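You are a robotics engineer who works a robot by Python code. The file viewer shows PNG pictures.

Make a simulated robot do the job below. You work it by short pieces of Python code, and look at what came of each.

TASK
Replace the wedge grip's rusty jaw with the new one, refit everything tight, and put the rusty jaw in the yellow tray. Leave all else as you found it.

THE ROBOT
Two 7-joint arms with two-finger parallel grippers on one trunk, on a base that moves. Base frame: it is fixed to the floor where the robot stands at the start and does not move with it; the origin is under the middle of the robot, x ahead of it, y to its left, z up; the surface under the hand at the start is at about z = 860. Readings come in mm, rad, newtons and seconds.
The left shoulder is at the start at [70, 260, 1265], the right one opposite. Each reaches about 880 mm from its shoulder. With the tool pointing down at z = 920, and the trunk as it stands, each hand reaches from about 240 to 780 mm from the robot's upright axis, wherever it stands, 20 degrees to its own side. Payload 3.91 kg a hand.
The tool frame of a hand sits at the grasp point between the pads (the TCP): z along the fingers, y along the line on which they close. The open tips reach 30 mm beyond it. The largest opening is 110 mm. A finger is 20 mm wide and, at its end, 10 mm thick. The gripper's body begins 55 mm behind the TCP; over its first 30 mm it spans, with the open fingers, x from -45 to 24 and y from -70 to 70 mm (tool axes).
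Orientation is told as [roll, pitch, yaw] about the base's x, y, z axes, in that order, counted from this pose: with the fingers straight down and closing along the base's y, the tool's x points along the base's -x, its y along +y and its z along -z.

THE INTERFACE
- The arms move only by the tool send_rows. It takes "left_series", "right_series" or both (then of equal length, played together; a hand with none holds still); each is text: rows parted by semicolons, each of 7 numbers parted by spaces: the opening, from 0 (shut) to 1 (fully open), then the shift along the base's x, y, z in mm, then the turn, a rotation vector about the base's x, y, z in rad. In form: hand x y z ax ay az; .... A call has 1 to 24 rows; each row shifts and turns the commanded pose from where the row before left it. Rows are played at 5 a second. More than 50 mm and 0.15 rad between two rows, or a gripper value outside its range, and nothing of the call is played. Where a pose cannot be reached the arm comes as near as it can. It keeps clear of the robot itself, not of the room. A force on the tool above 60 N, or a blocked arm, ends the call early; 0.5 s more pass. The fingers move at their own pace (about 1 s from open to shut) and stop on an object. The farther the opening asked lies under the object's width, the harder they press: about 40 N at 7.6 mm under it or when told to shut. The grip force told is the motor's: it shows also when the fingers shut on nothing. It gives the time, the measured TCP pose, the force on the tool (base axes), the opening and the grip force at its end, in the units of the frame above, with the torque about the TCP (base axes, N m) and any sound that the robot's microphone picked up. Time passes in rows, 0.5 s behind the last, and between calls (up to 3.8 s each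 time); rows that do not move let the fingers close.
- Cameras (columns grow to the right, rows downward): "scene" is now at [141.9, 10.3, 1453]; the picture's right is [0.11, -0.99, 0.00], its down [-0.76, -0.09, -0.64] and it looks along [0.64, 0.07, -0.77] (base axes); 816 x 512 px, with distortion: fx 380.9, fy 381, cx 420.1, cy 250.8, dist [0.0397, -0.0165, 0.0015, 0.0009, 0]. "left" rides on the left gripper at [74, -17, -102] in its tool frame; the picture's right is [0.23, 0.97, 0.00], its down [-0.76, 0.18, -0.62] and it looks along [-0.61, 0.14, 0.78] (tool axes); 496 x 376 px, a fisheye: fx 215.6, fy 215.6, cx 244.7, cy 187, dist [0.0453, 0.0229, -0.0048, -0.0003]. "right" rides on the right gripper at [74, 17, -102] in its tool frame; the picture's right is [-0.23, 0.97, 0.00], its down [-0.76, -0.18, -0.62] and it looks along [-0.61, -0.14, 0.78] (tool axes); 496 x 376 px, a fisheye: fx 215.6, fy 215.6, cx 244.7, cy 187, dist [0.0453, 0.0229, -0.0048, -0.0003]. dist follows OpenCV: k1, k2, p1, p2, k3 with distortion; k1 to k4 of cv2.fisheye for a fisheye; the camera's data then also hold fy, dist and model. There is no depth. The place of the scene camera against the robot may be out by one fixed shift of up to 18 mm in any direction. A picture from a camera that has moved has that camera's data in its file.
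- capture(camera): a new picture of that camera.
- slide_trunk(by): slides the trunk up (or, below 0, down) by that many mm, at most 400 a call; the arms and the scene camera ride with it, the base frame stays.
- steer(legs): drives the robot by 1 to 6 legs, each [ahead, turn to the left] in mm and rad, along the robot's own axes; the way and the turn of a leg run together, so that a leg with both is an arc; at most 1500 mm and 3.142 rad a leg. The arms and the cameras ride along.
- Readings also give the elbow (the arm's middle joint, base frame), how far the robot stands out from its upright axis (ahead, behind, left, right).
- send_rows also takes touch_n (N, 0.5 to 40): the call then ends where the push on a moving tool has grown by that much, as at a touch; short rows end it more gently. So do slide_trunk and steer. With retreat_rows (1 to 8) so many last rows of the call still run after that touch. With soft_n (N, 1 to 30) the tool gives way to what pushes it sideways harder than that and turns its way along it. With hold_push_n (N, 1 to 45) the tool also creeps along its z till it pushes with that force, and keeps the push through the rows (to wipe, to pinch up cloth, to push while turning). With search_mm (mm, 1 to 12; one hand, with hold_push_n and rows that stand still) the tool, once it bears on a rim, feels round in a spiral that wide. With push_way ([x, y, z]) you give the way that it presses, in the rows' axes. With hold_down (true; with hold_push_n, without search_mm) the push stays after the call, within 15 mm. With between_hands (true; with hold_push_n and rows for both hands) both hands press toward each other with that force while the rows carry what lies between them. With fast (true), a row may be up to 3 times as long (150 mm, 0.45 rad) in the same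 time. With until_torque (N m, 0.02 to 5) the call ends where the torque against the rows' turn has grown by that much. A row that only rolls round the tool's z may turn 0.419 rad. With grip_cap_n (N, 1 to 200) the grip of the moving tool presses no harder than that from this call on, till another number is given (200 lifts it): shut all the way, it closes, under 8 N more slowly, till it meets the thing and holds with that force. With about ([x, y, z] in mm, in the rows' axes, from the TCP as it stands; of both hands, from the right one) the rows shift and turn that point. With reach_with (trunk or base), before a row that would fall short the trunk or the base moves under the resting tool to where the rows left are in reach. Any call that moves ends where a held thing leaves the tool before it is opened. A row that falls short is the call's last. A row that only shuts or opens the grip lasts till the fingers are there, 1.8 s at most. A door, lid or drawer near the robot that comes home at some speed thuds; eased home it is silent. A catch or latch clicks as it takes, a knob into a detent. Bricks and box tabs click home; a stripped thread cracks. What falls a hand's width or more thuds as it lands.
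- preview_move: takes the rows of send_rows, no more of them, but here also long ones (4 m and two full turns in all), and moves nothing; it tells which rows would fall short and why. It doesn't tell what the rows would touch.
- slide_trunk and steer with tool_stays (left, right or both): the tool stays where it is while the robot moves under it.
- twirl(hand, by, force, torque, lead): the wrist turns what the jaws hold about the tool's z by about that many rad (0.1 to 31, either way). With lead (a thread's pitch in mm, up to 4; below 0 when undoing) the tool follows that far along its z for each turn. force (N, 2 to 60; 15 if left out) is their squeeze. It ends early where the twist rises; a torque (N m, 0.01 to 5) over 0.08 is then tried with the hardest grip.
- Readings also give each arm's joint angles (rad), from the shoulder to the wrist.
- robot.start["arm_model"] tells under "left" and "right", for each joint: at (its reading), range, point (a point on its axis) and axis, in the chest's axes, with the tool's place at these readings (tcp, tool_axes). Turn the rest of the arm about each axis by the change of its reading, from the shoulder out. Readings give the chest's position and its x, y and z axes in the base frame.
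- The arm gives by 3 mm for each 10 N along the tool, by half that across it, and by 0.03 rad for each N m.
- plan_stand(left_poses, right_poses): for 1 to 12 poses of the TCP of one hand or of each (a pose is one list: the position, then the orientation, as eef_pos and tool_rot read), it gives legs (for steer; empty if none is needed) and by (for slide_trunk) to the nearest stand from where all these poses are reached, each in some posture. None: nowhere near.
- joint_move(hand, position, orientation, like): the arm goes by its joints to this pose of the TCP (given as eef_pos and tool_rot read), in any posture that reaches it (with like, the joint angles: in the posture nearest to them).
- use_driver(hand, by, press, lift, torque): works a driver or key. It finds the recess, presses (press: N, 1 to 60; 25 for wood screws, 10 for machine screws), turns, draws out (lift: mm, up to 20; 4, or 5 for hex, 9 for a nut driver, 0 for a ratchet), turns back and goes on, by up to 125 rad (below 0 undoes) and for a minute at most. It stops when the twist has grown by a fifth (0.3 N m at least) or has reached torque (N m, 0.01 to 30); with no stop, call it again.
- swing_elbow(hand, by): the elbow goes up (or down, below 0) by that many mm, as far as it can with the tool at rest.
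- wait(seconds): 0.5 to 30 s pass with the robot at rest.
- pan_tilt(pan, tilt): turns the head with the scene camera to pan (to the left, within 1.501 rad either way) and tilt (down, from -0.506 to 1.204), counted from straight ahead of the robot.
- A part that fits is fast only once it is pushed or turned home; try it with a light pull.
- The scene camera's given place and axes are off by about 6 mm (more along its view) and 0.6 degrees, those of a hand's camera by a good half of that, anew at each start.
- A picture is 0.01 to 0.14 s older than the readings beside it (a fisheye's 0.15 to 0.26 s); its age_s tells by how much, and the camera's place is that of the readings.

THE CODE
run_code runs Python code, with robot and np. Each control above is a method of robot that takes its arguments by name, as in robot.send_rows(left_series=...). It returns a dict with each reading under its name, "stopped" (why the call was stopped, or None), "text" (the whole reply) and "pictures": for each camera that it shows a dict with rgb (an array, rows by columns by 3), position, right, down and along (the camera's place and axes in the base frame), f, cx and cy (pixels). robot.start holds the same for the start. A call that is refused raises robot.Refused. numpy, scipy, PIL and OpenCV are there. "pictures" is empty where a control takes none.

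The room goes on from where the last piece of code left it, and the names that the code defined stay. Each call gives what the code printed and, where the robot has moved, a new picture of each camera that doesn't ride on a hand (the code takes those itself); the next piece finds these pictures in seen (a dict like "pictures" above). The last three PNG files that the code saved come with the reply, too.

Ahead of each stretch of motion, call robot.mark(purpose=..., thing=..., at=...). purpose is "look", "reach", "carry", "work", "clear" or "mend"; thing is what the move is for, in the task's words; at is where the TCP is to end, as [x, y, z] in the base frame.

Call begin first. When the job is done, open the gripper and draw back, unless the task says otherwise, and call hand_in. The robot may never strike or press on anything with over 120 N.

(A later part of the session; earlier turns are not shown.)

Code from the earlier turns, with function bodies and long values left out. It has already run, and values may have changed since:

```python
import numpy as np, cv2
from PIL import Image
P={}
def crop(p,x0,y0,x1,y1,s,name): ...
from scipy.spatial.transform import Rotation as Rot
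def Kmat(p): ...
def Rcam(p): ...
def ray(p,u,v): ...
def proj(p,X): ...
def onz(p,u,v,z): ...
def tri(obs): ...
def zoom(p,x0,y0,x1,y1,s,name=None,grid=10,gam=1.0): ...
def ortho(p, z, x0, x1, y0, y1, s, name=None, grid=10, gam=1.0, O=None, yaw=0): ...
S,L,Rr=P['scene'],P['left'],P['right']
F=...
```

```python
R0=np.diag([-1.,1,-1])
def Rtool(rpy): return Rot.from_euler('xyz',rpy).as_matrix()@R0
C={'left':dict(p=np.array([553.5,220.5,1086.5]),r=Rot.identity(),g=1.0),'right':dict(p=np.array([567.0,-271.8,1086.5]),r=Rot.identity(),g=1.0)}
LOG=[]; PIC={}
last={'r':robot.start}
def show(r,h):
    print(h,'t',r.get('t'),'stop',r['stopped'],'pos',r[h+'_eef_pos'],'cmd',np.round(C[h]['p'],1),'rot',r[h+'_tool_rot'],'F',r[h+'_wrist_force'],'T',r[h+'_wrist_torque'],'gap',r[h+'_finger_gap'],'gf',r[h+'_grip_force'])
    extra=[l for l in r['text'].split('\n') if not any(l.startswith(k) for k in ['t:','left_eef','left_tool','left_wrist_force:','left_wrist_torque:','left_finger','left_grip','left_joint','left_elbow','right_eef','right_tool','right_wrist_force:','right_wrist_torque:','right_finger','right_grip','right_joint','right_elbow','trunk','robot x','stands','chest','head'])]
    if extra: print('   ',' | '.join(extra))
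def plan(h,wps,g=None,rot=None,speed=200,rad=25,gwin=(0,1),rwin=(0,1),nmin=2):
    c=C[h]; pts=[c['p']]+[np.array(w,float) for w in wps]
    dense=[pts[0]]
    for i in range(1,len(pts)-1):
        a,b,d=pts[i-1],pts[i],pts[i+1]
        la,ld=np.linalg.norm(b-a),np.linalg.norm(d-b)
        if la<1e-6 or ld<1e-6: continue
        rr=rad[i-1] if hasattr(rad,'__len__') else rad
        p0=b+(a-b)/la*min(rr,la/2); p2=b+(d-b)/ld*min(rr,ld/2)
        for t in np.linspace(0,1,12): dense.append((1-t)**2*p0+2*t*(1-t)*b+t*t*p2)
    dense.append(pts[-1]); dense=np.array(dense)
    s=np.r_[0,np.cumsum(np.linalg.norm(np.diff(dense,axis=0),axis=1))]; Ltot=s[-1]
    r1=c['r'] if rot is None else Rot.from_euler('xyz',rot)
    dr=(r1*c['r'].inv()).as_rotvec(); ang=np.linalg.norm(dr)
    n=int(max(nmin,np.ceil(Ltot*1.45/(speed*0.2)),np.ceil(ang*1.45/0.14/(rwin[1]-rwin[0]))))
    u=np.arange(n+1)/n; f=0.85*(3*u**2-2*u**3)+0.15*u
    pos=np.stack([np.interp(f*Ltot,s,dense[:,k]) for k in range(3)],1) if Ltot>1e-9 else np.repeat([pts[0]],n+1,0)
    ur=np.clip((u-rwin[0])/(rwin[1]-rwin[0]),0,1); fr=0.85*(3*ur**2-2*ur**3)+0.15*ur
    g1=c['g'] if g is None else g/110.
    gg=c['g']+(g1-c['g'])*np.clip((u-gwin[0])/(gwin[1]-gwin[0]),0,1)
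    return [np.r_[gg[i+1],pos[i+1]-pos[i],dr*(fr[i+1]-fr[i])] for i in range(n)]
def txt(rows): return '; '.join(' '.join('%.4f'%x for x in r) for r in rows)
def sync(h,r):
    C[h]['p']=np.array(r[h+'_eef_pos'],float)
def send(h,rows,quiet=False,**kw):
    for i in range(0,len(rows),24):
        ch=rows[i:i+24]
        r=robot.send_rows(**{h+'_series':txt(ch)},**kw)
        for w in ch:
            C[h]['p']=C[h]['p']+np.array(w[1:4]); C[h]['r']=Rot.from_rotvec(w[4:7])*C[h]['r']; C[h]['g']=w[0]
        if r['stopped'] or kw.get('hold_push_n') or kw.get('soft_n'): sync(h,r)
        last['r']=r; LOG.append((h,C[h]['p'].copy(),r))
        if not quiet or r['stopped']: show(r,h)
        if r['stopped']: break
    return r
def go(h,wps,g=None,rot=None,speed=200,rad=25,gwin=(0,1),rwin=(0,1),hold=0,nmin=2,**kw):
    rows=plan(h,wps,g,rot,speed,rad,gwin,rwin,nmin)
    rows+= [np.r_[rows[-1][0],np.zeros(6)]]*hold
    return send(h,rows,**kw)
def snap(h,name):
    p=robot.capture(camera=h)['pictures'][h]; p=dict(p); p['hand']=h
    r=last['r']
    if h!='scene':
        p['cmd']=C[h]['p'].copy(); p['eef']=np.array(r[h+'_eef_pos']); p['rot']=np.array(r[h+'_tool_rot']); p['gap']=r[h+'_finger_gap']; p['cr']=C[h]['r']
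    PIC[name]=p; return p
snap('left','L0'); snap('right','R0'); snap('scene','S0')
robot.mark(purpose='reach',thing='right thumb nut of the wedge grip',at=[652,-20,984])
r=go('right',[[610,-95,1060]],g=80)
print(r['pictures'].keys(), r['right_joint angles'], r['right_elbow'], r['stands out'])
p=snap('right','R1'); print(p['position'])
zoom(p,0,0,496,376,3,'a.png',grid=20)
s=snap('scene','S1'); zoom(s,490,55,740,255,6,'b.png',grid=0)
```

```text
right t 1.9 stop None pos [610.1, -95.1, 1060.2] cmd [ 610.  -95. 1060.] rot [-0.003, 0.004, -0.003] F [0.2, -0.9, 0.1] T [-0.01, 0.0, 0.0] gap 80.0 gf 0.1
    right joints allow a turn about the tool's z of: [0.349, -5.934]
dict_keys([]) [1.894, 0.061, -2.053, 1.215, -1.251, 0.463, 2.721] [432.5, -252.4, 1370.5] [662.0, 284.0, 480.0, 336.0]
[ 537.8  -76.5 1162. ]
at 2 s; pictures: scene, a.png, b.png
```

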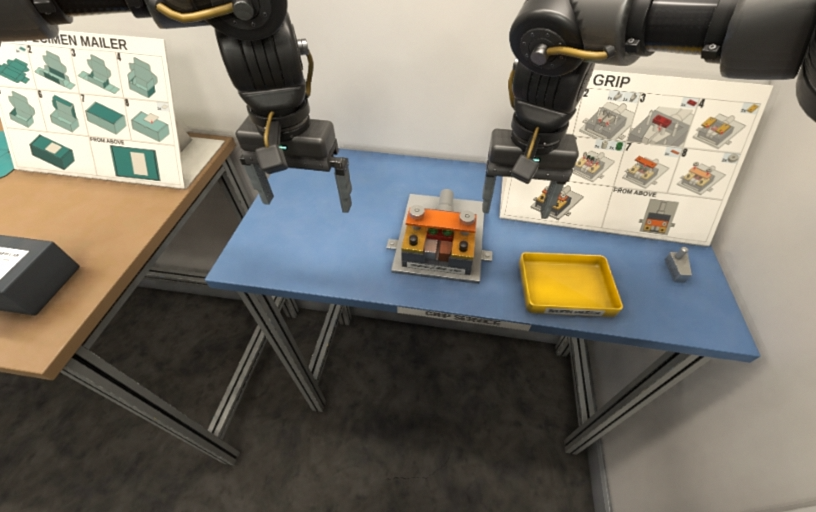

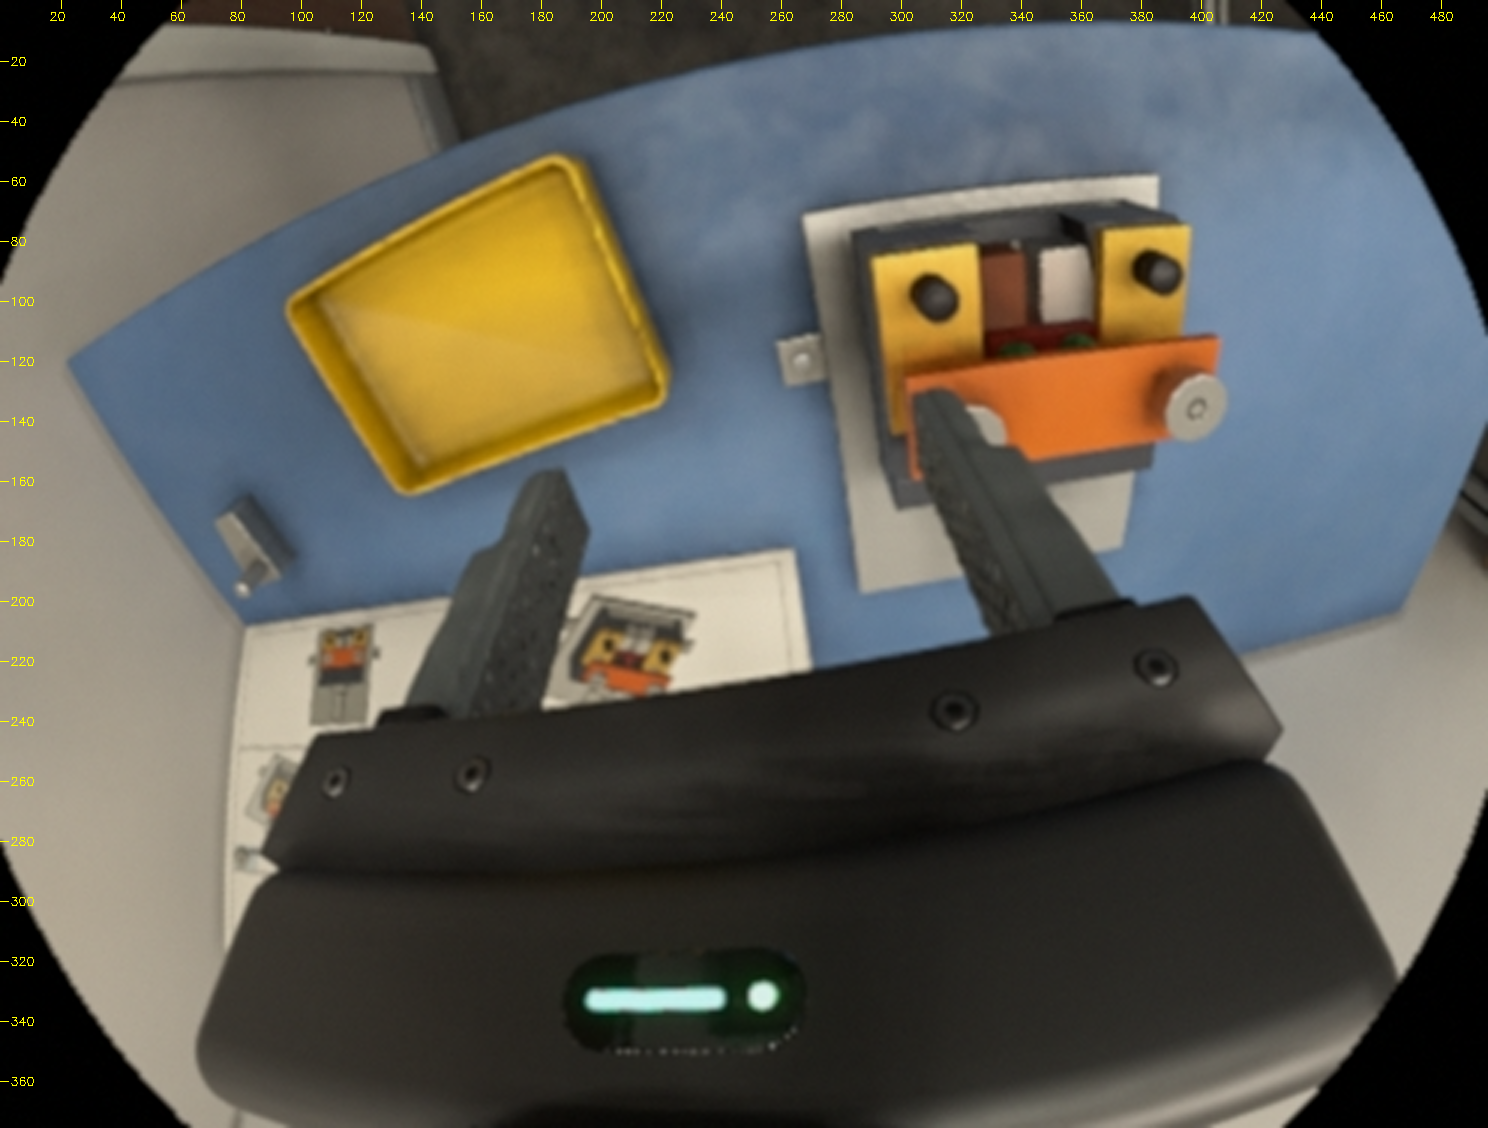

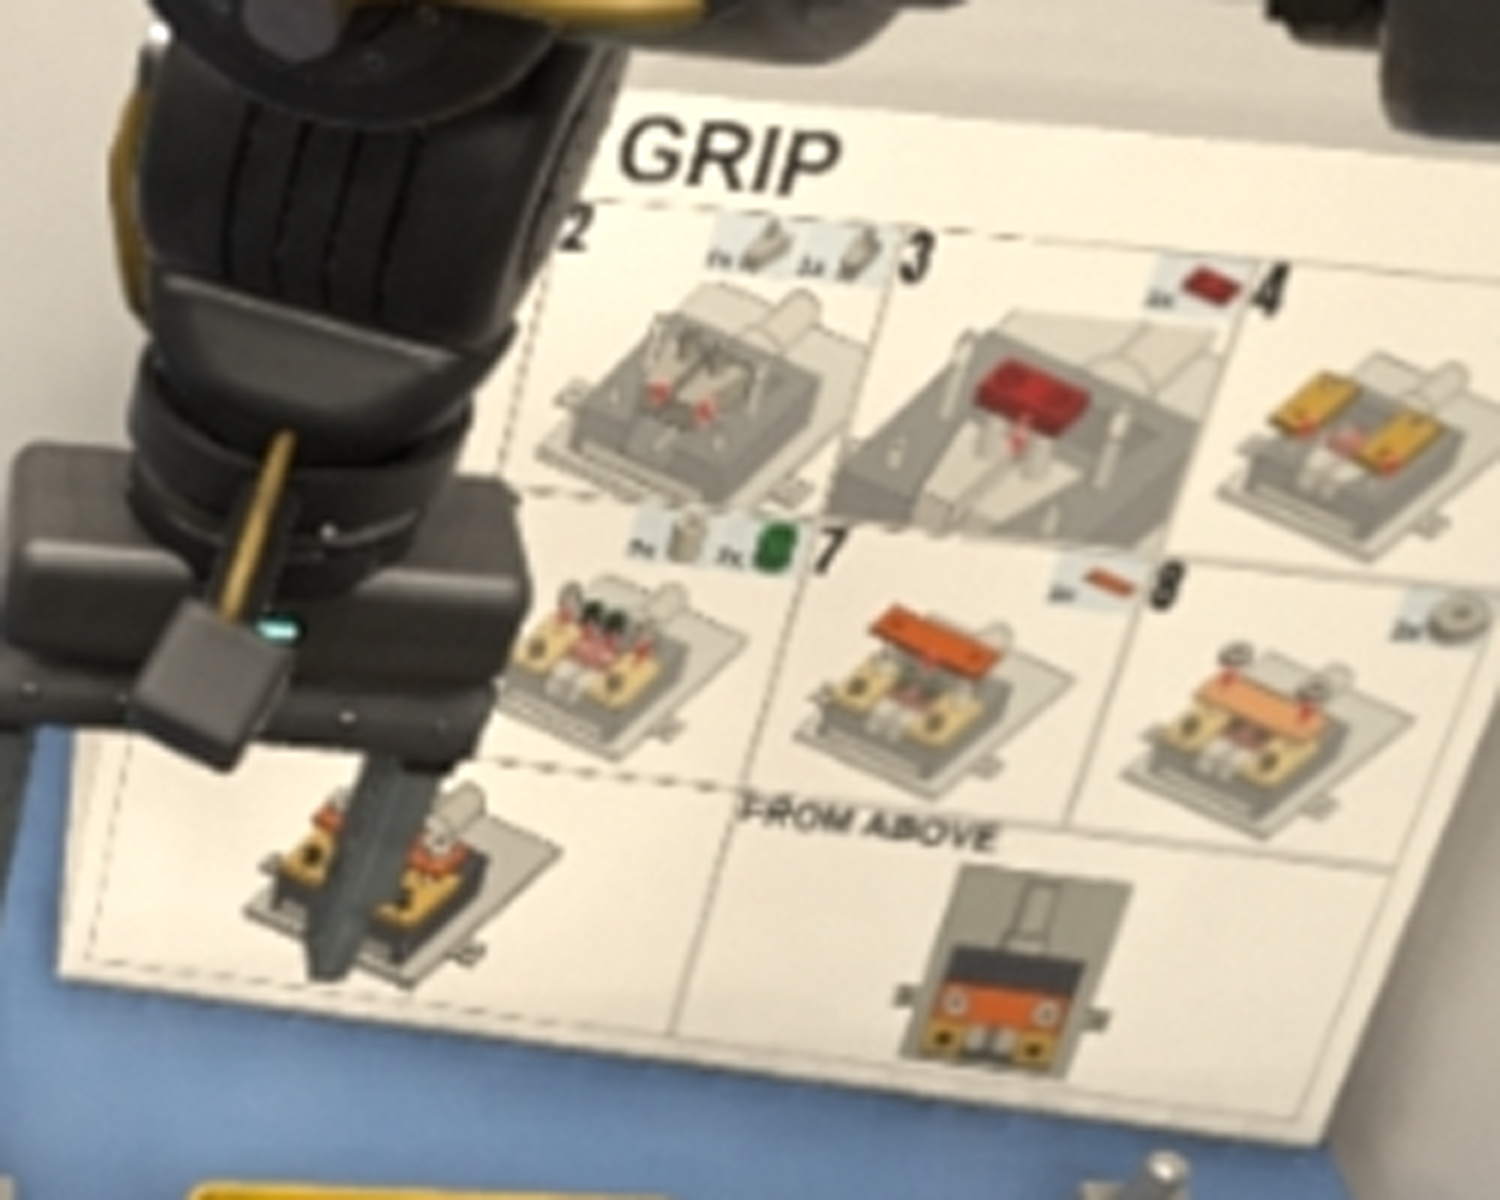

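```python
r=go('right',[[645,-25,1045],[651,-20,1015]],g=50,speed=150)
print(r['right_joint angles'], r['right_elbow'], r['stands out'])
p=snap('right','R2'); print(p['position'])
zoom(p,150,10,400,230,5,'a.png',grid=10)
zoom(PIC['R1'],250,45,420,215,6,'b.png',grid=10)
```

```text
right t 3.6 stop None pos [651.1, -19.9, 1014.9] cmd [ 651.  -20. 1015.] rot [-0.001, 0.0, -0.005] F [0.6, -1.0, 0.0] T [-0.04, 0.01, 0.05] gap 49.9 gf 0.0
    right joints allow a turn about the tool's z of: [0.698, -5.934]
[1.744, -0.284, -2.307, 0.641, -1.183, 0.717, 2.583] [421.8, -131.7, 1308.9] [705.0, 284.0, 480.0, 330.0]
[ 577.5   -3.9 1114.4]
at 4 s; pictures: scene, a.png, b.png
```

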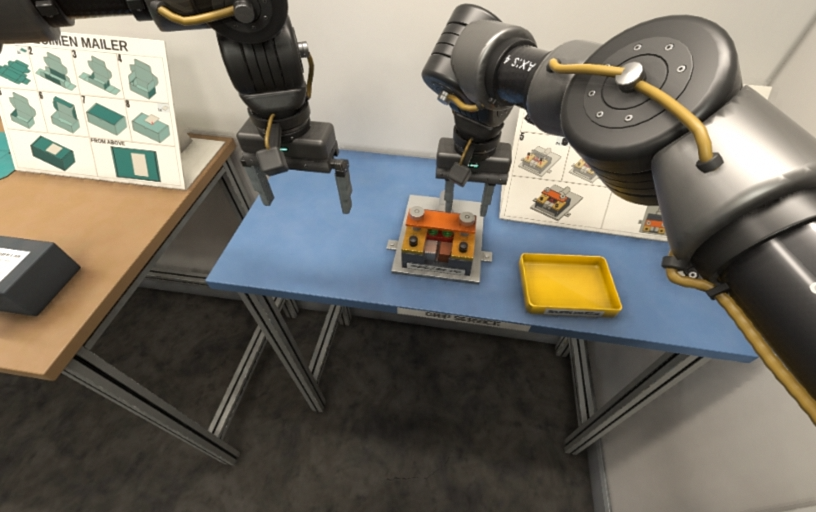

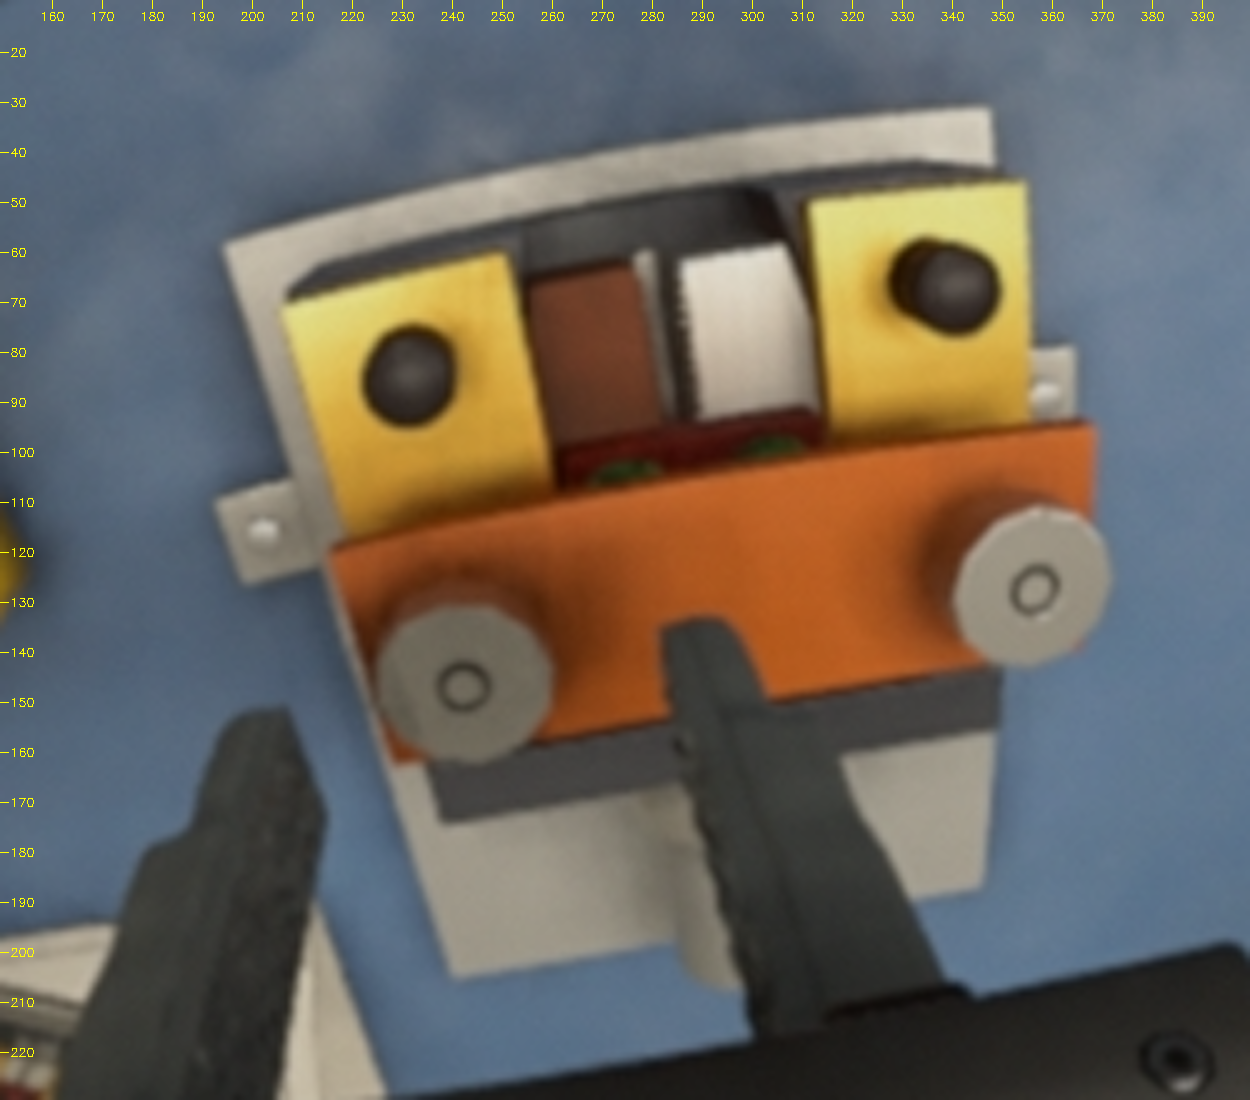

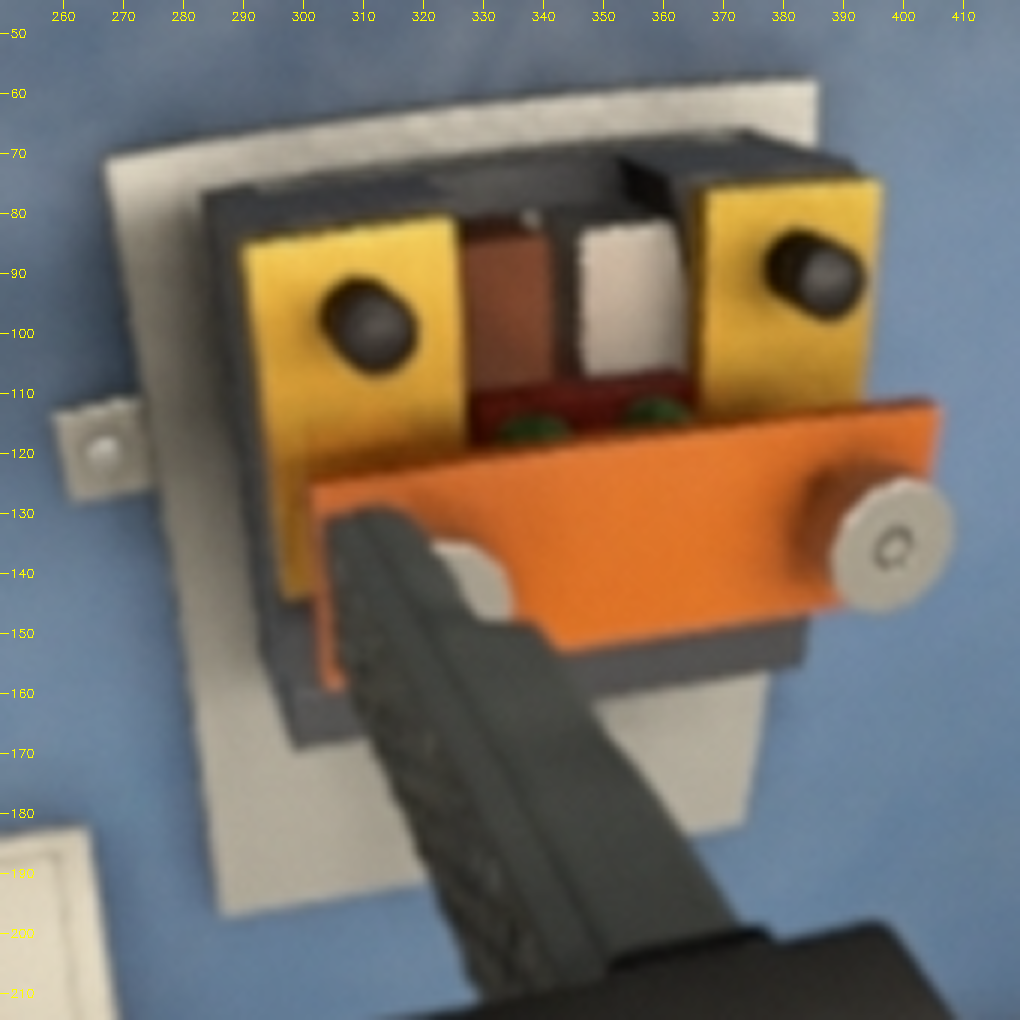

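```python
MOUNT={'left':dict(t=np.array([74.,-17,-102])),'right':dict(t=np.array([74.,17,-102]))}
for h,n in (('left','L0'),('right','R0')):
    print(h, np.round(Rcam(PIC[n])@R0,4))
for n in ['R1','R2']: print(np.round(Rcam(PIC[n])@R0,4))
def nomR(h):
    s=1 if h=='right' else -1
    al=np.array([-0.6057,-s*0.1400,0.7833]); al/=np.linalg.norm(al)
    rt=np.array([-s*0.2255,0.9742,0]); rt-=al*(al@rt); rt/=np.linalg.norm(rt)
    return np.array([rt,np.cross(al,rt),al])
for h in MOUNT: MOUNT[h]['R']=nomR(h); print(np.round(nomR(h),4))
def toolcam(p,m=None):
    m=m or MOUNT[p['hand']]; q=dict(p); q['position']=m['t']; q['right'],q['down'],q['along']=m['R']; return q
def overlay(p,segs,x0,y0,x1,y1,s,gam=1.0,grid=10):
    c=zoom(p,x0,y0,x1,y1,s,gam=gam,grid=grid)
    for a,b in segs:
        X=np.linspace(a,b,8); uv=(proj(p,X)-[x0,y0]+.5)*s
        cv2.polylines(c,[np.round(uv*16).astype(np.int32)],False,(255,0,255),1,cv2.LINE_AA,4)
    return c
def fingersegs(g):
    S_=[]
    for s in (-1,1):
        y=s*g/2
        S_+=[([10,y,30],[-10,y,30]),([10,y,30],[10,y,-20]),([-10,y,30],[-10,y,-20]),([10,y,30],[10,y+s*10,30])]
    return S_
a=overlay(toolcam(PIC['R2']),fingersegs(49.9),170,120,330,220,8,gam=0.6); Image.fromarray(a).save('a.png')
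a=overlay(toolcam(PIC['R1']),fingersegs(80),150,115,350,220,7,gam=0.6); Image.fromarray(a).save('b.png')
a=overlay(toolcam(PIC['L0']),fingersegs(110),130,115,360,220,6,gam=0.6); Image.fromarray(a).save('c.png')
```

```text
left [[ 2.256e-01  9.742e-01  9.000e-04]
 [-7.628e-01  1.773e-01 -6.219e-01]
 [-6.059e-01  1.396e-01  7.832e-01]]
right [[-2.273e-01  9.738e-01 -1.000e-04]
 [-7.631e-01 -1.781e-01 -6.213e-01]
 [-6.051e-01 -1.412e-01  7.835e-01]]
[[-0.228   0.9737  0.0031]
 [-0.764  -0.177  -0.6205]
 [-0.6036 -0.1439  0.7842]]
[[-0.2294  0.9733  0.0011]
 [-0.7619 -0.1789 -0.6225]
 [-0.6057 -0.1436  0.7826]]
[[ 2.254e-01  9.743e-01  2.000e-04]
 [-7.631e-01  1.766e-01 -6.217e-01]
 [-6.057e-01  1.400e-01  7.833e-01]]
[[-2.254e-01  9.743e-01 -2.000e-04]
 [-7.631e-01 -1.766e-01 -6.217e-01]
 [-6.057e-01 -1.400e-01  7.833e-01]]
at 4 s; pictures: a.png, b.png, c.png
```

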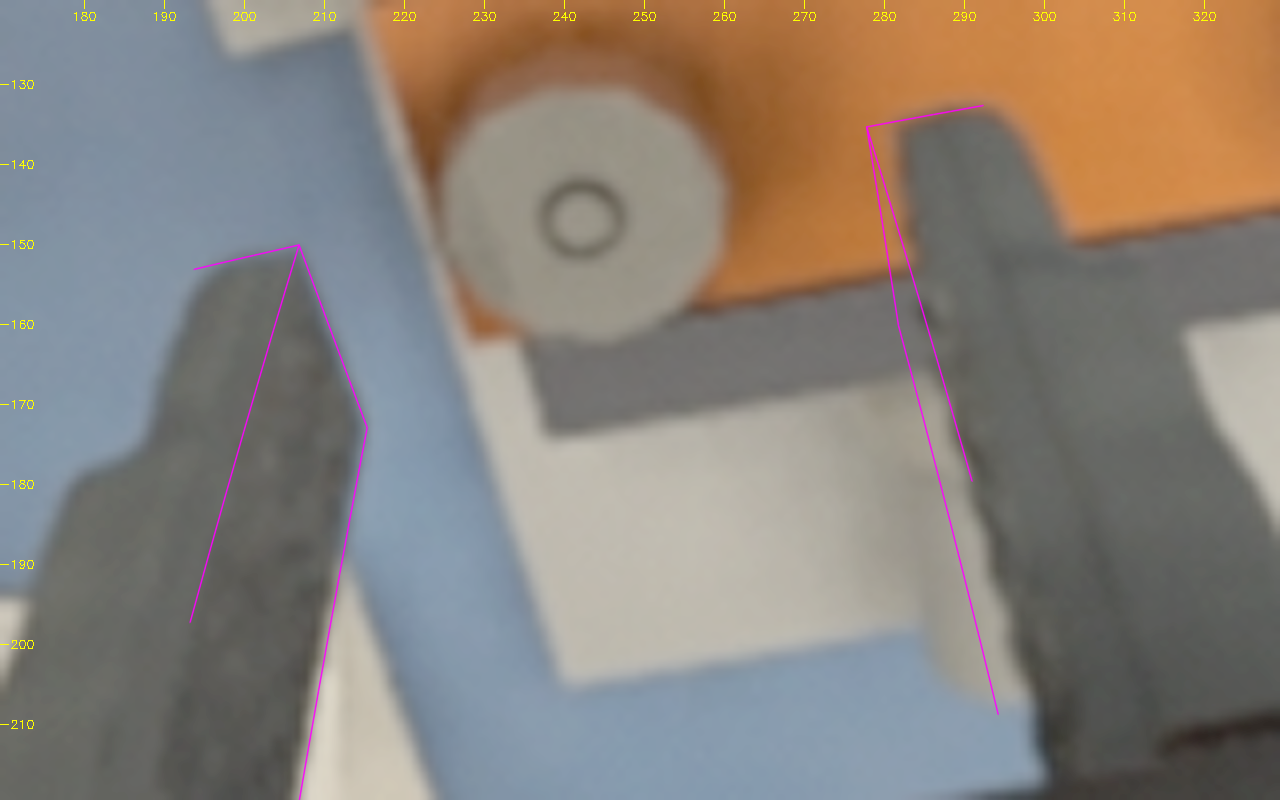

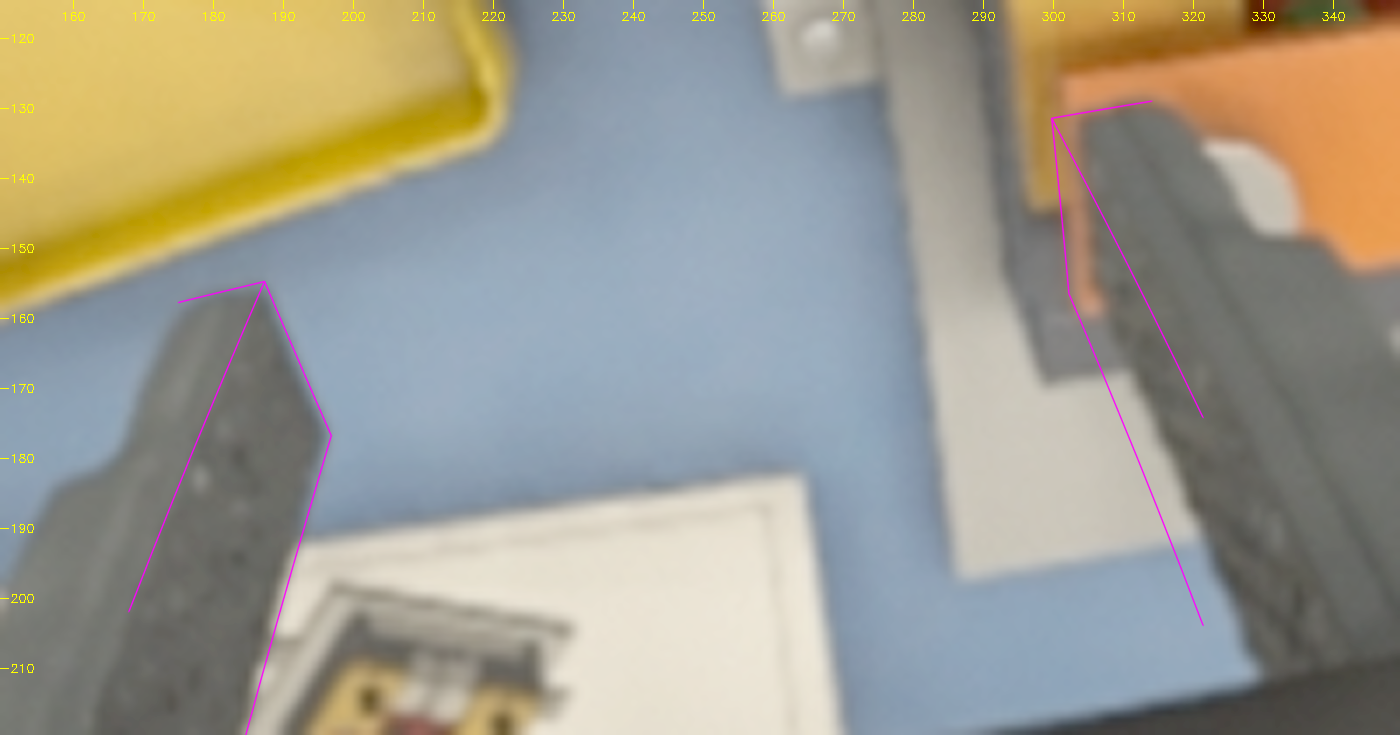

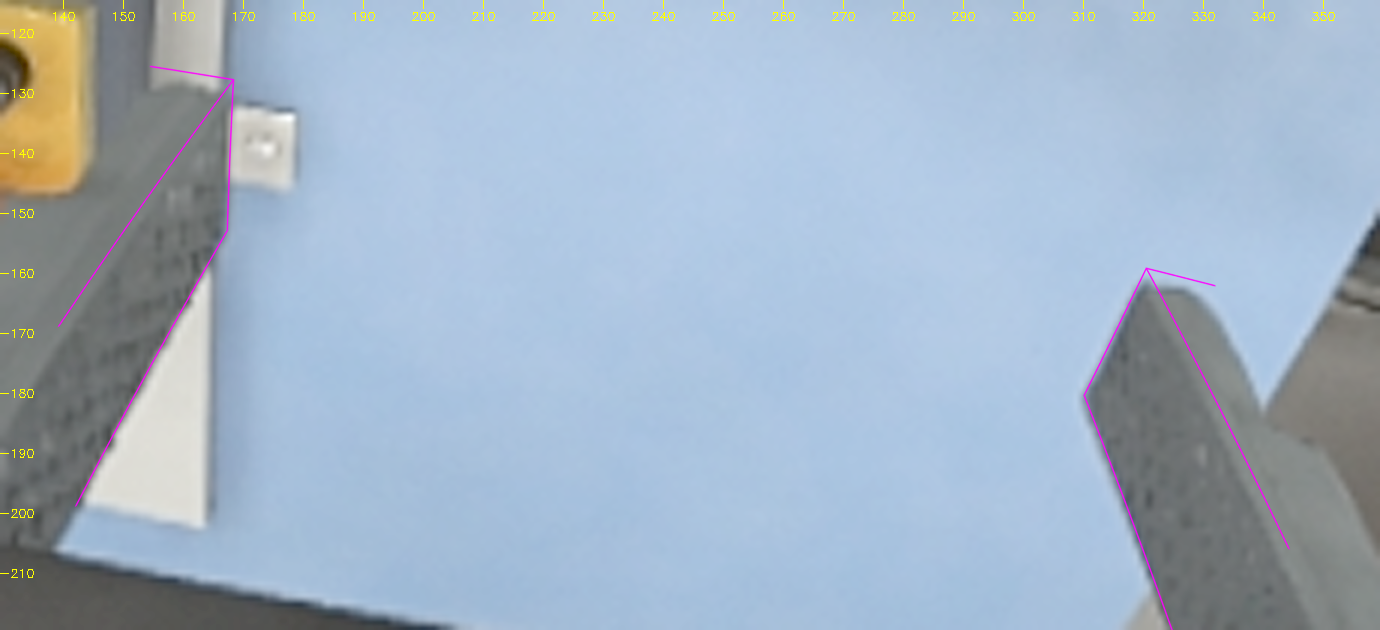

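```python
from scipy.optimize import least_squares
OBS={
'R2':dict(nutR=(242.3,146.9),nutL=(356.5,127.3),capR=(231.3,85.1),capL=(340.5,67.5),tabR=(202.3,115.9),tabL=(358.9,88.5),bNR=(194.1,58.3),bNL=(347.7,30.9),bFR=(240.1,205.3),bFL=(346.3,186.9),yRo=(205.9,70.7),yRi=(250.9,59.9),yLi=(311.1,49.7),yLo=(354.7,45.5),oNR=(215.3,119.7),oNL=(368.7,94.5),oFR=(228.1,162.3),sNi=(285.5,61.7),sNo=(305.9,58.1),hFR=(237.7,174.3)),
'R1':dict(nutL=(398.5,135.8),capR=(312.5,99.8),capL=(387.8,91.3),tabR=(266.7,119.8),bNR=(267,71.2),bNL=(385.8,57.8),bFR=(286.3,197.3),bFL=(373.5,181.7),yRo=(290,85.8),yRi=(325.3,80.7),yLi=(367.2,76),yLo=(396.3,74.5),oNR=(301.3,125.8),oNL=(406.3,112),oFR=(303.7,159.7),sNi=(346.2,82.8),sNo=(361.3,81.3),hFR=(298.8,169.5)),
'R0':dict(nutR=(431.4,146.1),nutL=(473.2,139.4),capR=(423.9,110.2),capL=(466.2,105.9),tabR=(369.1,120.1),bNR=(378.6,80.5),bNL=(455.5,77.6),bFL=(431.1,175.2),yRo=(408.9,96.2),yRi=(430.2,94.8),yLi=(453.4,94.2),yLo=(469.9,93.6),oNR=(418.5,128.9),oNL=(476.8,122.2),oFR=(413.1,154.9),sNi=(438.4,97.4)),
'L0':dict(nutR=(64.6,155.9),capR=(72.6,120.9),capL=(126.1,129.9),tabL=(173.4,138.6),bNR=(77.2,88.5),bNL=(168.2,99.9),bFR=(93.2,187.1),bFL=(163.8,202.5),yRo=(66.8,107.8),yRi=(87.1,108.8),yLi=(117.6,113.8),yLo=(143.5,116.9),oNR=(59.5,137.2),sNi=(107.4,114.9))}
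# finger corners: (pic, side, near(+1)/far(-1), u, v)
FOBS=[('R2',-1,1,206.5,150.7),('R2',-1,-1,214.7,172.7),('R2',1,1,281.6,135.3),
('R1',-1,1,187.0,155.6),('R1',-1,-1,196.3,176.8),('R1',1,1,303.7,131.2),('R1',1,-1,306.3,155.5),
('L0',-1,1,167.6,130.0),('L0',-1,-1,167.0,153.0),('L0',1,1,319.5,161.3),('L0',1,-1,310.4,180.5)]
SAMEZ=[['nutR','nutL'],['capR','capL'],['bNR','bNL','bFR','bFL'],['yRo','yRi','yLi','yLo'],['oNR','oNL','oFR'],['tabR','tabL'],['sNi','sNo']]
NOM={h:dict(t=MOUNT[h]['t'].copy(),R=MOUNT[h]['R'].copy()) for h in MOUNT}
def pose0(p):
    pos=0.6*p['cmd']+0.4*p['eef']
    rv=0.5*p['cr'].as_rotvec()+0.5*Rot.from_euler('xyz',p['rot']).as_rotvec()
    return pos,Rot.from_rotvec(rv).as_matrix()@R0
def mkcam(p,pos,Rt,m):
    q=dict(p); q['position']=pos+Rt@m['t']; q['right'],q['down'],q['along']=m['R']@Rt.T; return q
def cal(p):
    if isinstance(p,str):
        if p in CAM: return CAM[p]
        p=PIC[p]
    return mkcam(p,*pose0(p),MOUNT[p['hand']])
CAM={}; PT={}
def BA(verbose=True):
    pics=list(OBS); names=sorted({k for o in OBS.values() for k in o if sum(k in oo for oo in OBS.values())>1})
    X0=[tri([(cal(PIC[n]),*OBS[n][k]) for n in pics if k in OBS[n]])[0] for k in names]
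    x0=np.r_[np.zeros(12),0,0,9.5,30,np.zeros(6*len(pics)),np.ravel(X0)]
    def unpack(x):
        M={h:dict(t=NOM[h]['t']+x[6*i:6*i+3],R=NOM[h]['R']@Rot.from_rotvec(x[6*i+3:6*i+6]).as_matrix()) for i,h in enumerate(['left','right'])}
        cams={}
        for j,n in enumerate(pics):
            d=x[16+6*j:22+6*j]; pos,Rt=pose0(PIC[n])
            cams[n]=mkcam(PIC[n],pos+d[:3],Rot.from_rotvec(d[3:]).as_matrix()@Rt,M[PIC[n]['hand']])
        return M,cams,dict(zip(names,x[16+6*len(pics):].reshape(-1,3)))
    def res(x,parts=False):
        M,cams,X=unpack(x); R_=[]; info={}
        for n in pics:
            ks=[k for k in OBS[n] if k in X]
            e=proj(cams[n],[X[k] for k in ks])-np.array([OBS[n][k] for k in ks]); R_.append(e.ravel()/0.5); info[n]=dict(zip(ks,np.round(e,1).tolist()))
        fe=[]
        for n,s,nf,u,v in FOBS:
            p=PIC[n]; h=p['hand']; ga=x[12] if h=='left' else x[13]
            e=proj(toolcam(p,M[h]),[nf*x[14],s*(p['gap']+ga)/2,x[15]])[0]-[u,v]; R_.append(e/0.5); fe.append(np.round(e,1).tolist())
        info['f']=fe
        for i in range(2): R_+= [x[6*i:6*i+3]/2.0,x[6*i+3:6*i+6]/0.005]
        R_+=[x[12:14]/2,[(x[14]-9.7)/0.6,(x[15]-30)/0.5]]
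        for j in range(len(pics)): R_+=[x[16+6*j:19+6*j]/0.5,x[19+6*j:22+6*j]/0.002]
        for g in SAMEZ:
            z=np.array([X[k][2] for k in g if k in X])
            if len(z)>1: R_.append((z-z.mean())/0.3)
        return info if parts else np.concatenate(R_)
    s=least_squares(res,x0,x_scale='jac',loss='soft_l1',f_scale=2)
    M,cams,X=unpack(s.x); MOUNT.update(M); CAM.update(cams); PT.update(X)
    if verbose:
        print('cost',s.cost,len(s.fun)); print('L',np.round(s.x[:3],2),np.round(s.x[3:6],4),'R',np.round(s.x[6:9],2),np.round(s.x[9:12],4),np.round(s.x[12:16],2))
        for j,n in enumerate(pics): print(n,np.round(s.x[16+6*j:19+6*j],2),np.round(s.x[19+6*j:22+6*j],4))
        cov=np.linalg.inv(s.jac.T@s.jac); sd=np.sqrt(np.diag(cov))[16+6*len(pics):].reshape(-1,3)
        for k,e in zip(names,sd): print(k,np.round(X[k],1),np.round(e,1))
        inf=res(s.x,True)
        for n in pics: print(n,{k:v for k,v in inf[n].items() if max(map(abs,v))>0.7})
        print(inf['f'])
BA()
```

```text
cost 19.47662500205377 217
L [ 1.33 -0.03 -1.13] [ 0.     -0.0017  0.0003] R [-1.61 -0.66  2.57] [-0.0031 -0.0013 -0.0056] [ 1.25  1.79  9.37 29.93]
R2 [-0.14 -0.08  0.1 ] [-0.0002  0.0007  0.0003]
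R1 [ 0.11 -0.24 -0.23] [-0.0012 -0.0001 -0.0005]
R0 [0.17 0.17 0.08] [ 0.0011 -0.0005 -0.001 ]
L0 [-0.14  0.14  0.04] [0.0001 0.0003 0.0001]
bFL [805.7 104.3 866.5] [1.8 1.  1.8]
bFR [803.3 -66.1 866.4] [1.9 0.9 1.8]
bNL [586.5 107.7 866.4] [1.  0.7 1.8]
bNR [583.9 -62.  866.4] [1.  0.6 1.8]
capL [613.6  68.6 933.9] [0.9 0.6 1.6]
capR [612.  -23.3 933.9] [0.9 0.5 1.6]
hFR [713.6 -44.8 913.4] [2.2 0.7 3.1]
nutL [655.5  67.9 965.2] [1.1 0.8 1.6]
nutR [654.3 -24.3 965.2] [1.  0.5 1.6]
oFR [675.  -42.6 949.7] [1.1 0.5 1.6]
oNL [635.1  86.3 949.6] [1.  0.8 1.6]
oNR [633.  -41.5 949.6] [0.9 0.5 1.5]
sNi [605.3  26.3 910.6] [1.  0.6 1.7]
sNo [605.2  45.7 910.6] [1.  0.7 1.8]
tabL [655.5 119.8 862.4] [1.3 0.8 1.9]
tabR [652.6 -75.5 862.4] [1.2 0.7 1.9]
yLi [597.5  48.9 920. ] [0.9 0.6 1.6]
yLo [598.   89.1 920. ] [1.  0.6 1.6]
yRi [596.5  -3.  920.1] [0.9 0.5 1.6]
yRo [596.2 -42.9 920. ] [0.9 0.5 1.6]
R2 {}
R1 {}
R0 {}
L0 {'yRo': [-0.3, -1.1]}
[[0.2, 0.3], [0.3, 0.1], [-0.0, -0.1], [-0.1, 0.1], [-0.2, -0.1], [0.1, -0.0], [-0.2, -0.3], [0.1, -0.1], [-0.2, 0.2], [0.2, -0.2], [-0.3, 0.2]]
at 4 s; pictures: none, as the robot has not moved
```

```python
robot.mark(purpose='reach',thing='right thumb nut of the wedge grip',at=[654.3,-24.3,984])
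r=go('right',[[654.3,-24.3,1003],[654.3,-24.3,984]],g=40,speed=70,rad=8)
p=snap('right','R3')
def circ(c,r,n=24):
    a=np.linspace(0,2*np.pi,n+1); Q=np.array(c)+np.stack([r*np.cos(a),r*np.sin(a),0*a],1); return list(zip(Q[:-1],Q[1:]))
q=cal('R3')
a=overlay(q,circ(PT['nutR'],14)+circ(PT['nutR'],4)+circ(PT['nutL'],14),170,20,400,220,6,gam=0.7); Image.fromarray(a).save('a.png')
print(proj(q,[PT['nutR'],PT['nutL'],PT['capR'],PT['capL']]))
```

```text
right t 4.8 stop None pos [655.1, -23.9, 984.2] cmd [654.3 -24.3 984. ] rot [-0.001, 0.002, -0.003] F [0.1, 0.2, 0.1] T [0.03, 0.02, 0.0] gap 39.9 gf 0.0
    right joints allow a turn about the tool's z of: [0.698, -5.934]
[[246.19802434 162.89243548]
 [380.80027896 140.26044121]
 [233.25495013  87.79700805]
 [362.20350941  68.46490699]]
at 5 s; pictures: scene, a.png
```

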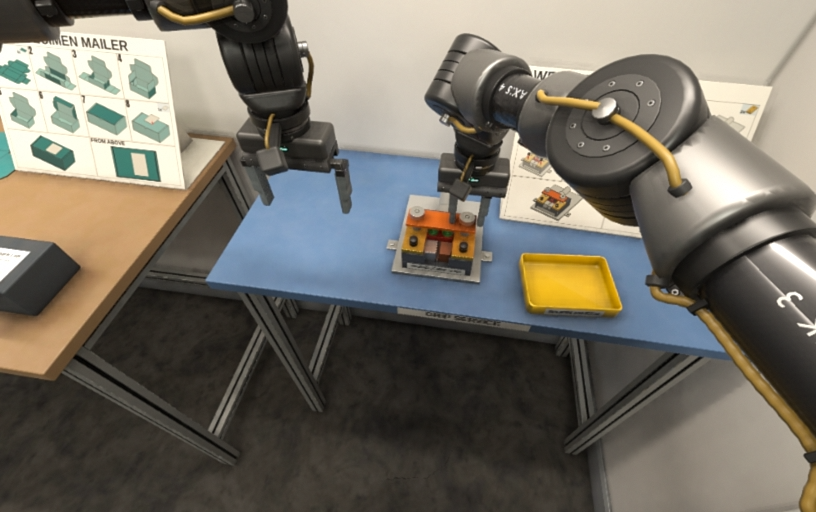

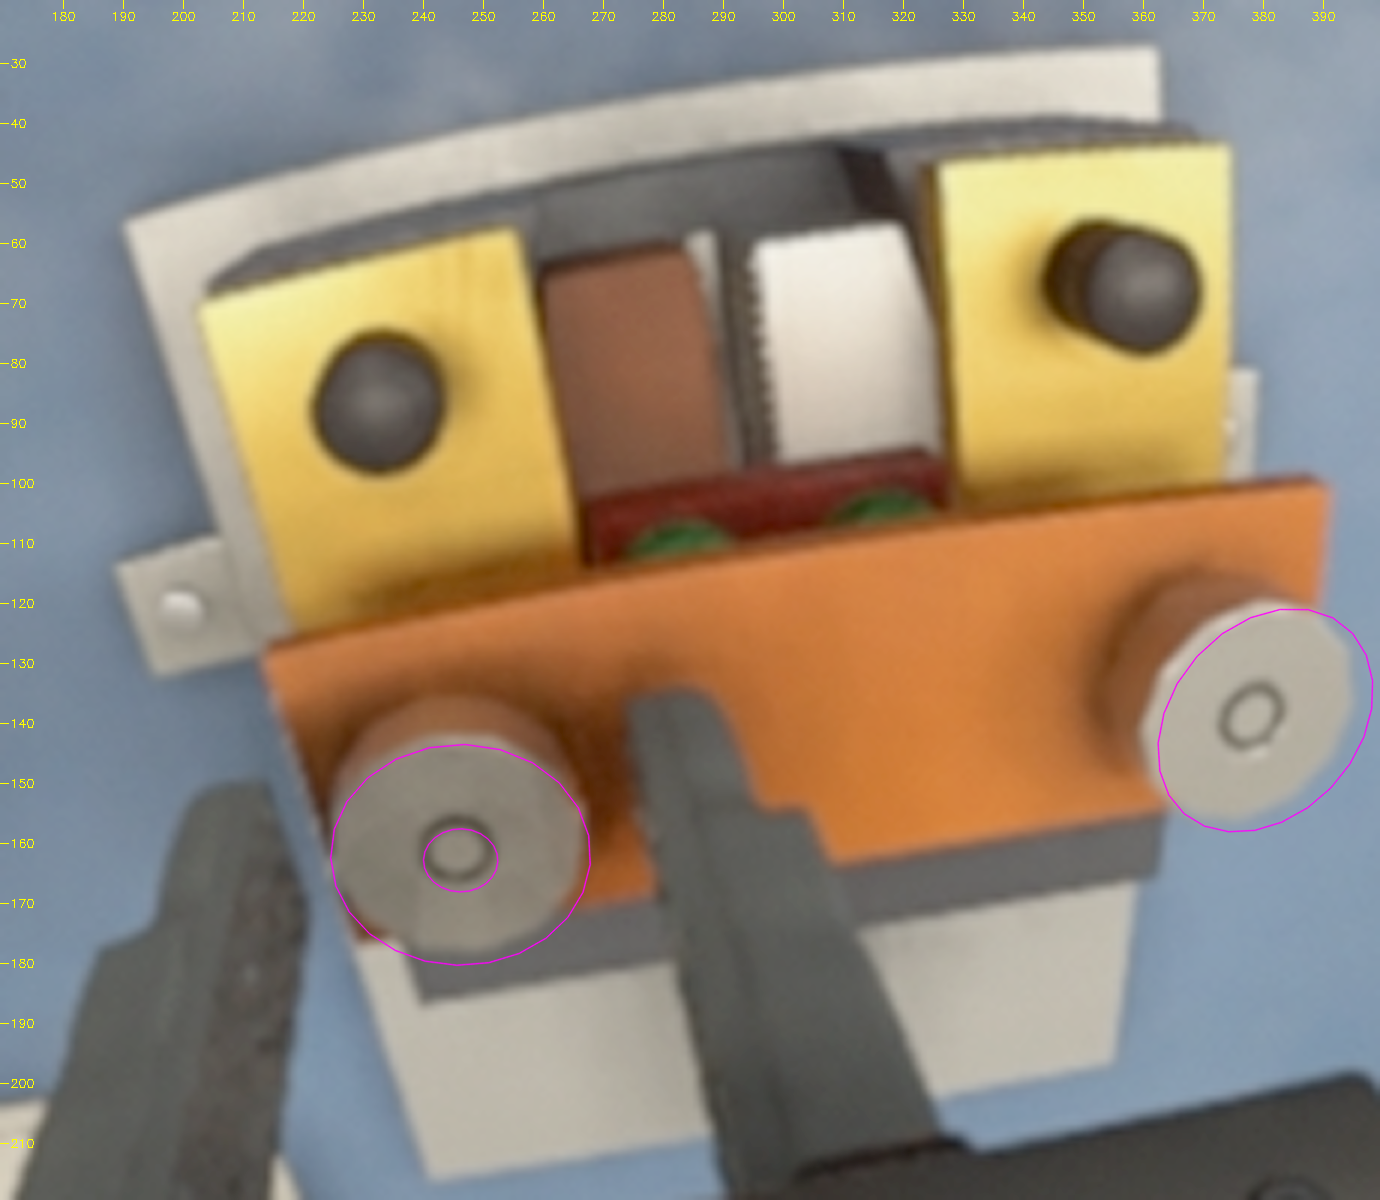

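```python
def px(x0,y0,s,**kw): return {k:(x0+v[0]/s-.5,y0+v[1]/s-.5) for k,v in kw.items()}
OBS['R3']=px(170,20,6,nutR=(457,848),nutL=(1251,716),capR=(379,405),capL=(1143,293),tabR=(181,609),bNR=(122,223),bNL=(1158,46),bFR=(428,1181),bFL=(1114,1062),yRo=(198,311),yRi=(517,228),yLi=(938,165),yLo=(1231,144),oNR=(263,656),oNL=(1332,484),oFR=(357,944),sNi=(752,242),sNo=(903,224),hFR=(421,1005))
BA()
p2=robot.capture(camera='right')['pictures']['right']
print(np.abs(p2['rgb'].astype(int)-PIC['R3']['rgb']).mean(), p2['position'],PIC['R3']['position'],p2['age_s'],PIC['R3']['age_s'])
def shift(a,b,x0,y0,x1,y1):
    A=cv2.cvtColor(a['rgb'],cv2.COLOR_RGB2GRAY)[y0:y1,x0:x1].astype(np.float32);B=cv2.cvtColor(b['rgb'],cv2.COLOR_RGB2GRAY)[y0:y1,x0:x1].astype(np.float32)
    W=np.eye(2,3,dtype=np.float32); cc,W=cv2.findTransformECC(A,B,W,cv2.MOTION_TRANSLATION); return W[:,2]
print(shift(PIC['R3'],p2,350,110,400,165))
AM=robot.start['arm_model']
def FK(h,r):
    m=AM[h]; q=np.array(r[h+'_joint angles']); p=np.array(m['tcp'],float); A=np.array(m['tool_axes'],float).T
    for j in range(6,-1,-1):
        Rj=Rot.from_rotvec(np.array(m['axis'][j])/np.linalg.norm(m['axis'][j])*(q[j]-m['at'][j])).as_matrix(); o=np.array(m['point'][j])
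        p=o+Rj@(p-o); A=Rj@A
    Ch=np.array(r['chest axes']).T
    return np.array(r['chest position'])+Ch@p, Rot.from_matrix(Ch@A@R0).as_euler('xyz')
for h,c,r in LOG: print(c,r[h+'_eef_pos'],np.round(FK(h,r)[0],1),np.round(FK(h,r)[1],4),r['chest position'],r['robot x, y, heading'])
```

```text
cost 29.845989789007994 261
L [ 1.08  0.05 -0.89] [-0.0001 -0.0024 -0.0002] R [-1.52 -0.36  2.3 ] [-0.0047 -0.0016 -0.0063] [ 1.01  1.94  9.37 29.93]
R2 [-0.06 -0.16 -0.44] [-0.0006  0.0006  0.0003]
R1 [ 0.11 -0.35 -0.45] [-0.0018  0.0001 -0.0006]
R0 [ 0.14  0.04 -0.01] [ 0.0006 -0.0004 -0.0009]
L0 [-0.17  0.15 -0.01] [ 0.0002  0.0005 -0.0001]
R3 [-0.03  0.31  1.54] [ 0.0011 -0.0003 -0.0001]
bFL [805.8 104.  865.6] [1.7 0.9 1.8]
bFR [803.5 -66.7 865.6] [1.7 0.8 1.8]
bNL [586.5 107.6 865.5] [0.9 0.7 1.8]
bNR [583.9 -62.5 865.5] [0.9 0.6 1.8]
capL [613.7  68.5 933.3] [0.9 0.5 1.5]
capR [611.9 -23.5 933.3] [0.8 0.4 1.5]
hFR [714.4 -45.1 911.9] [2.  0.6 2.8]
nutL [655.6  67.7 964.5] [1.  0.7 1.6]
nutR [654.2 -24.3 964.5] [0.9 0.4 1.6]
oFR [674.9 -42.7 948.9] [1.  0.5 1.5]
oNL [635.1  86.1 948.9] [0.9 0.7 1.5]
oNR [633.1 -41.8 948.9] [0.8 0.4 1.5]
sNi [605.2  26.1 909.9] [0.9 0.5 1.7]
sNo [605.4  45.9 909.9] [0.9 0.6 1.8]
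tabL [655.5 119.6 861.7] [1.2 0.8 1.9]
tabR [652.6 -76.  861.7] [1.1 0.6 1.8]
yLi [597.5  48.8 919.4] [0.8 0.5 1.5]
yLo [598.1  89.1 919.3] [0.9 0.6 1.5]
yRi [596.6  -3.2 919.5] [0.8 0.4 1.5]
yRo [596.4 -43.2 919.4] [0.8 0.5 1.5]
R2 {}
R1 {}
R0 {'capR': [0.0, -0.8], 'yRo': [-0.2, 0.8]}
L0 {'yRo': [-0.3, -0.9]}
R3 {}
[[0.2, 0.3], [0.3, 0.0], [-0.0, -0.0], [-0.1, 0.1], [-0.2, -0.2], [0.1, -0.0], [-0.2, -0.3], [0.1, -0.1], [-0.2, 0.2], [0.2, -0.3], [-0.3, 0.2]]
1.4654720029741477 [ 581.2   -6.2 1085.5] [ 581.2   -6.2 1085.5] 0.246 0.246
[-0.00302739 -0.00075812]
[ 610.  -95. 1060.] [610.1, -95.1, 1060.2] [ 609.6  -95.  1060.4] [-0.0029  0.0043 -0.0014] [0.0, -0.3, 1265.5] [3.7, 2.2, -0.0]
[ 651.  -20. 1015.] [651.1, -19.9, 1014.9] [ 652.3  -20.7 1014.6] [-0.0002 -0.0008 -0.0048] [0.9, 0.3, 1267.6] [3.7, 2.2, -0.0]
[654.3 -24.3 984. ] [655.1, -23.9, 984.2] [655.7 -23.6 983.8] [ 0.0005  0.0013 -0.0014] [1.1, 0.4, 1267.5] [3.7, 2.2, -0.0]
at 5 s; pictures: none, as the robot has not moved
```

```python
r=robot.wait(seconds=0.5); last['r']=r; show(r,'right')
p2=snap('right','R3b'); print(p2['position'],p2['age_s'])
print(shift(PIC['R3'],p2,350,110,400,165),shift(PIC['R3'],p2,215,70,250,105),shift(PIC['R3'],p2,230,148,262,175))
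```

```text
right t 5.3 stop None pos [655.0, -24.2, 984.3] cmd [654.3 -24.3 984. ] rot [-0.001, 0.002, -0.003] F [-0.4, -0.5, -0.2] T [0.02, -0.01, -0.01] gap 39.9 gf 0.1
    left_mean force: [0.44, -0.22, 0.0] | right_mean force: [0.0, 0.16, -0.08]
[ 581.1   -6.4 1085.6] 0.255
[2.3943818 2.320187 ] [-0.41448852  1.004424  ] [-0.06389679  3.079973  ]
at 5 s; pictures: scene
```

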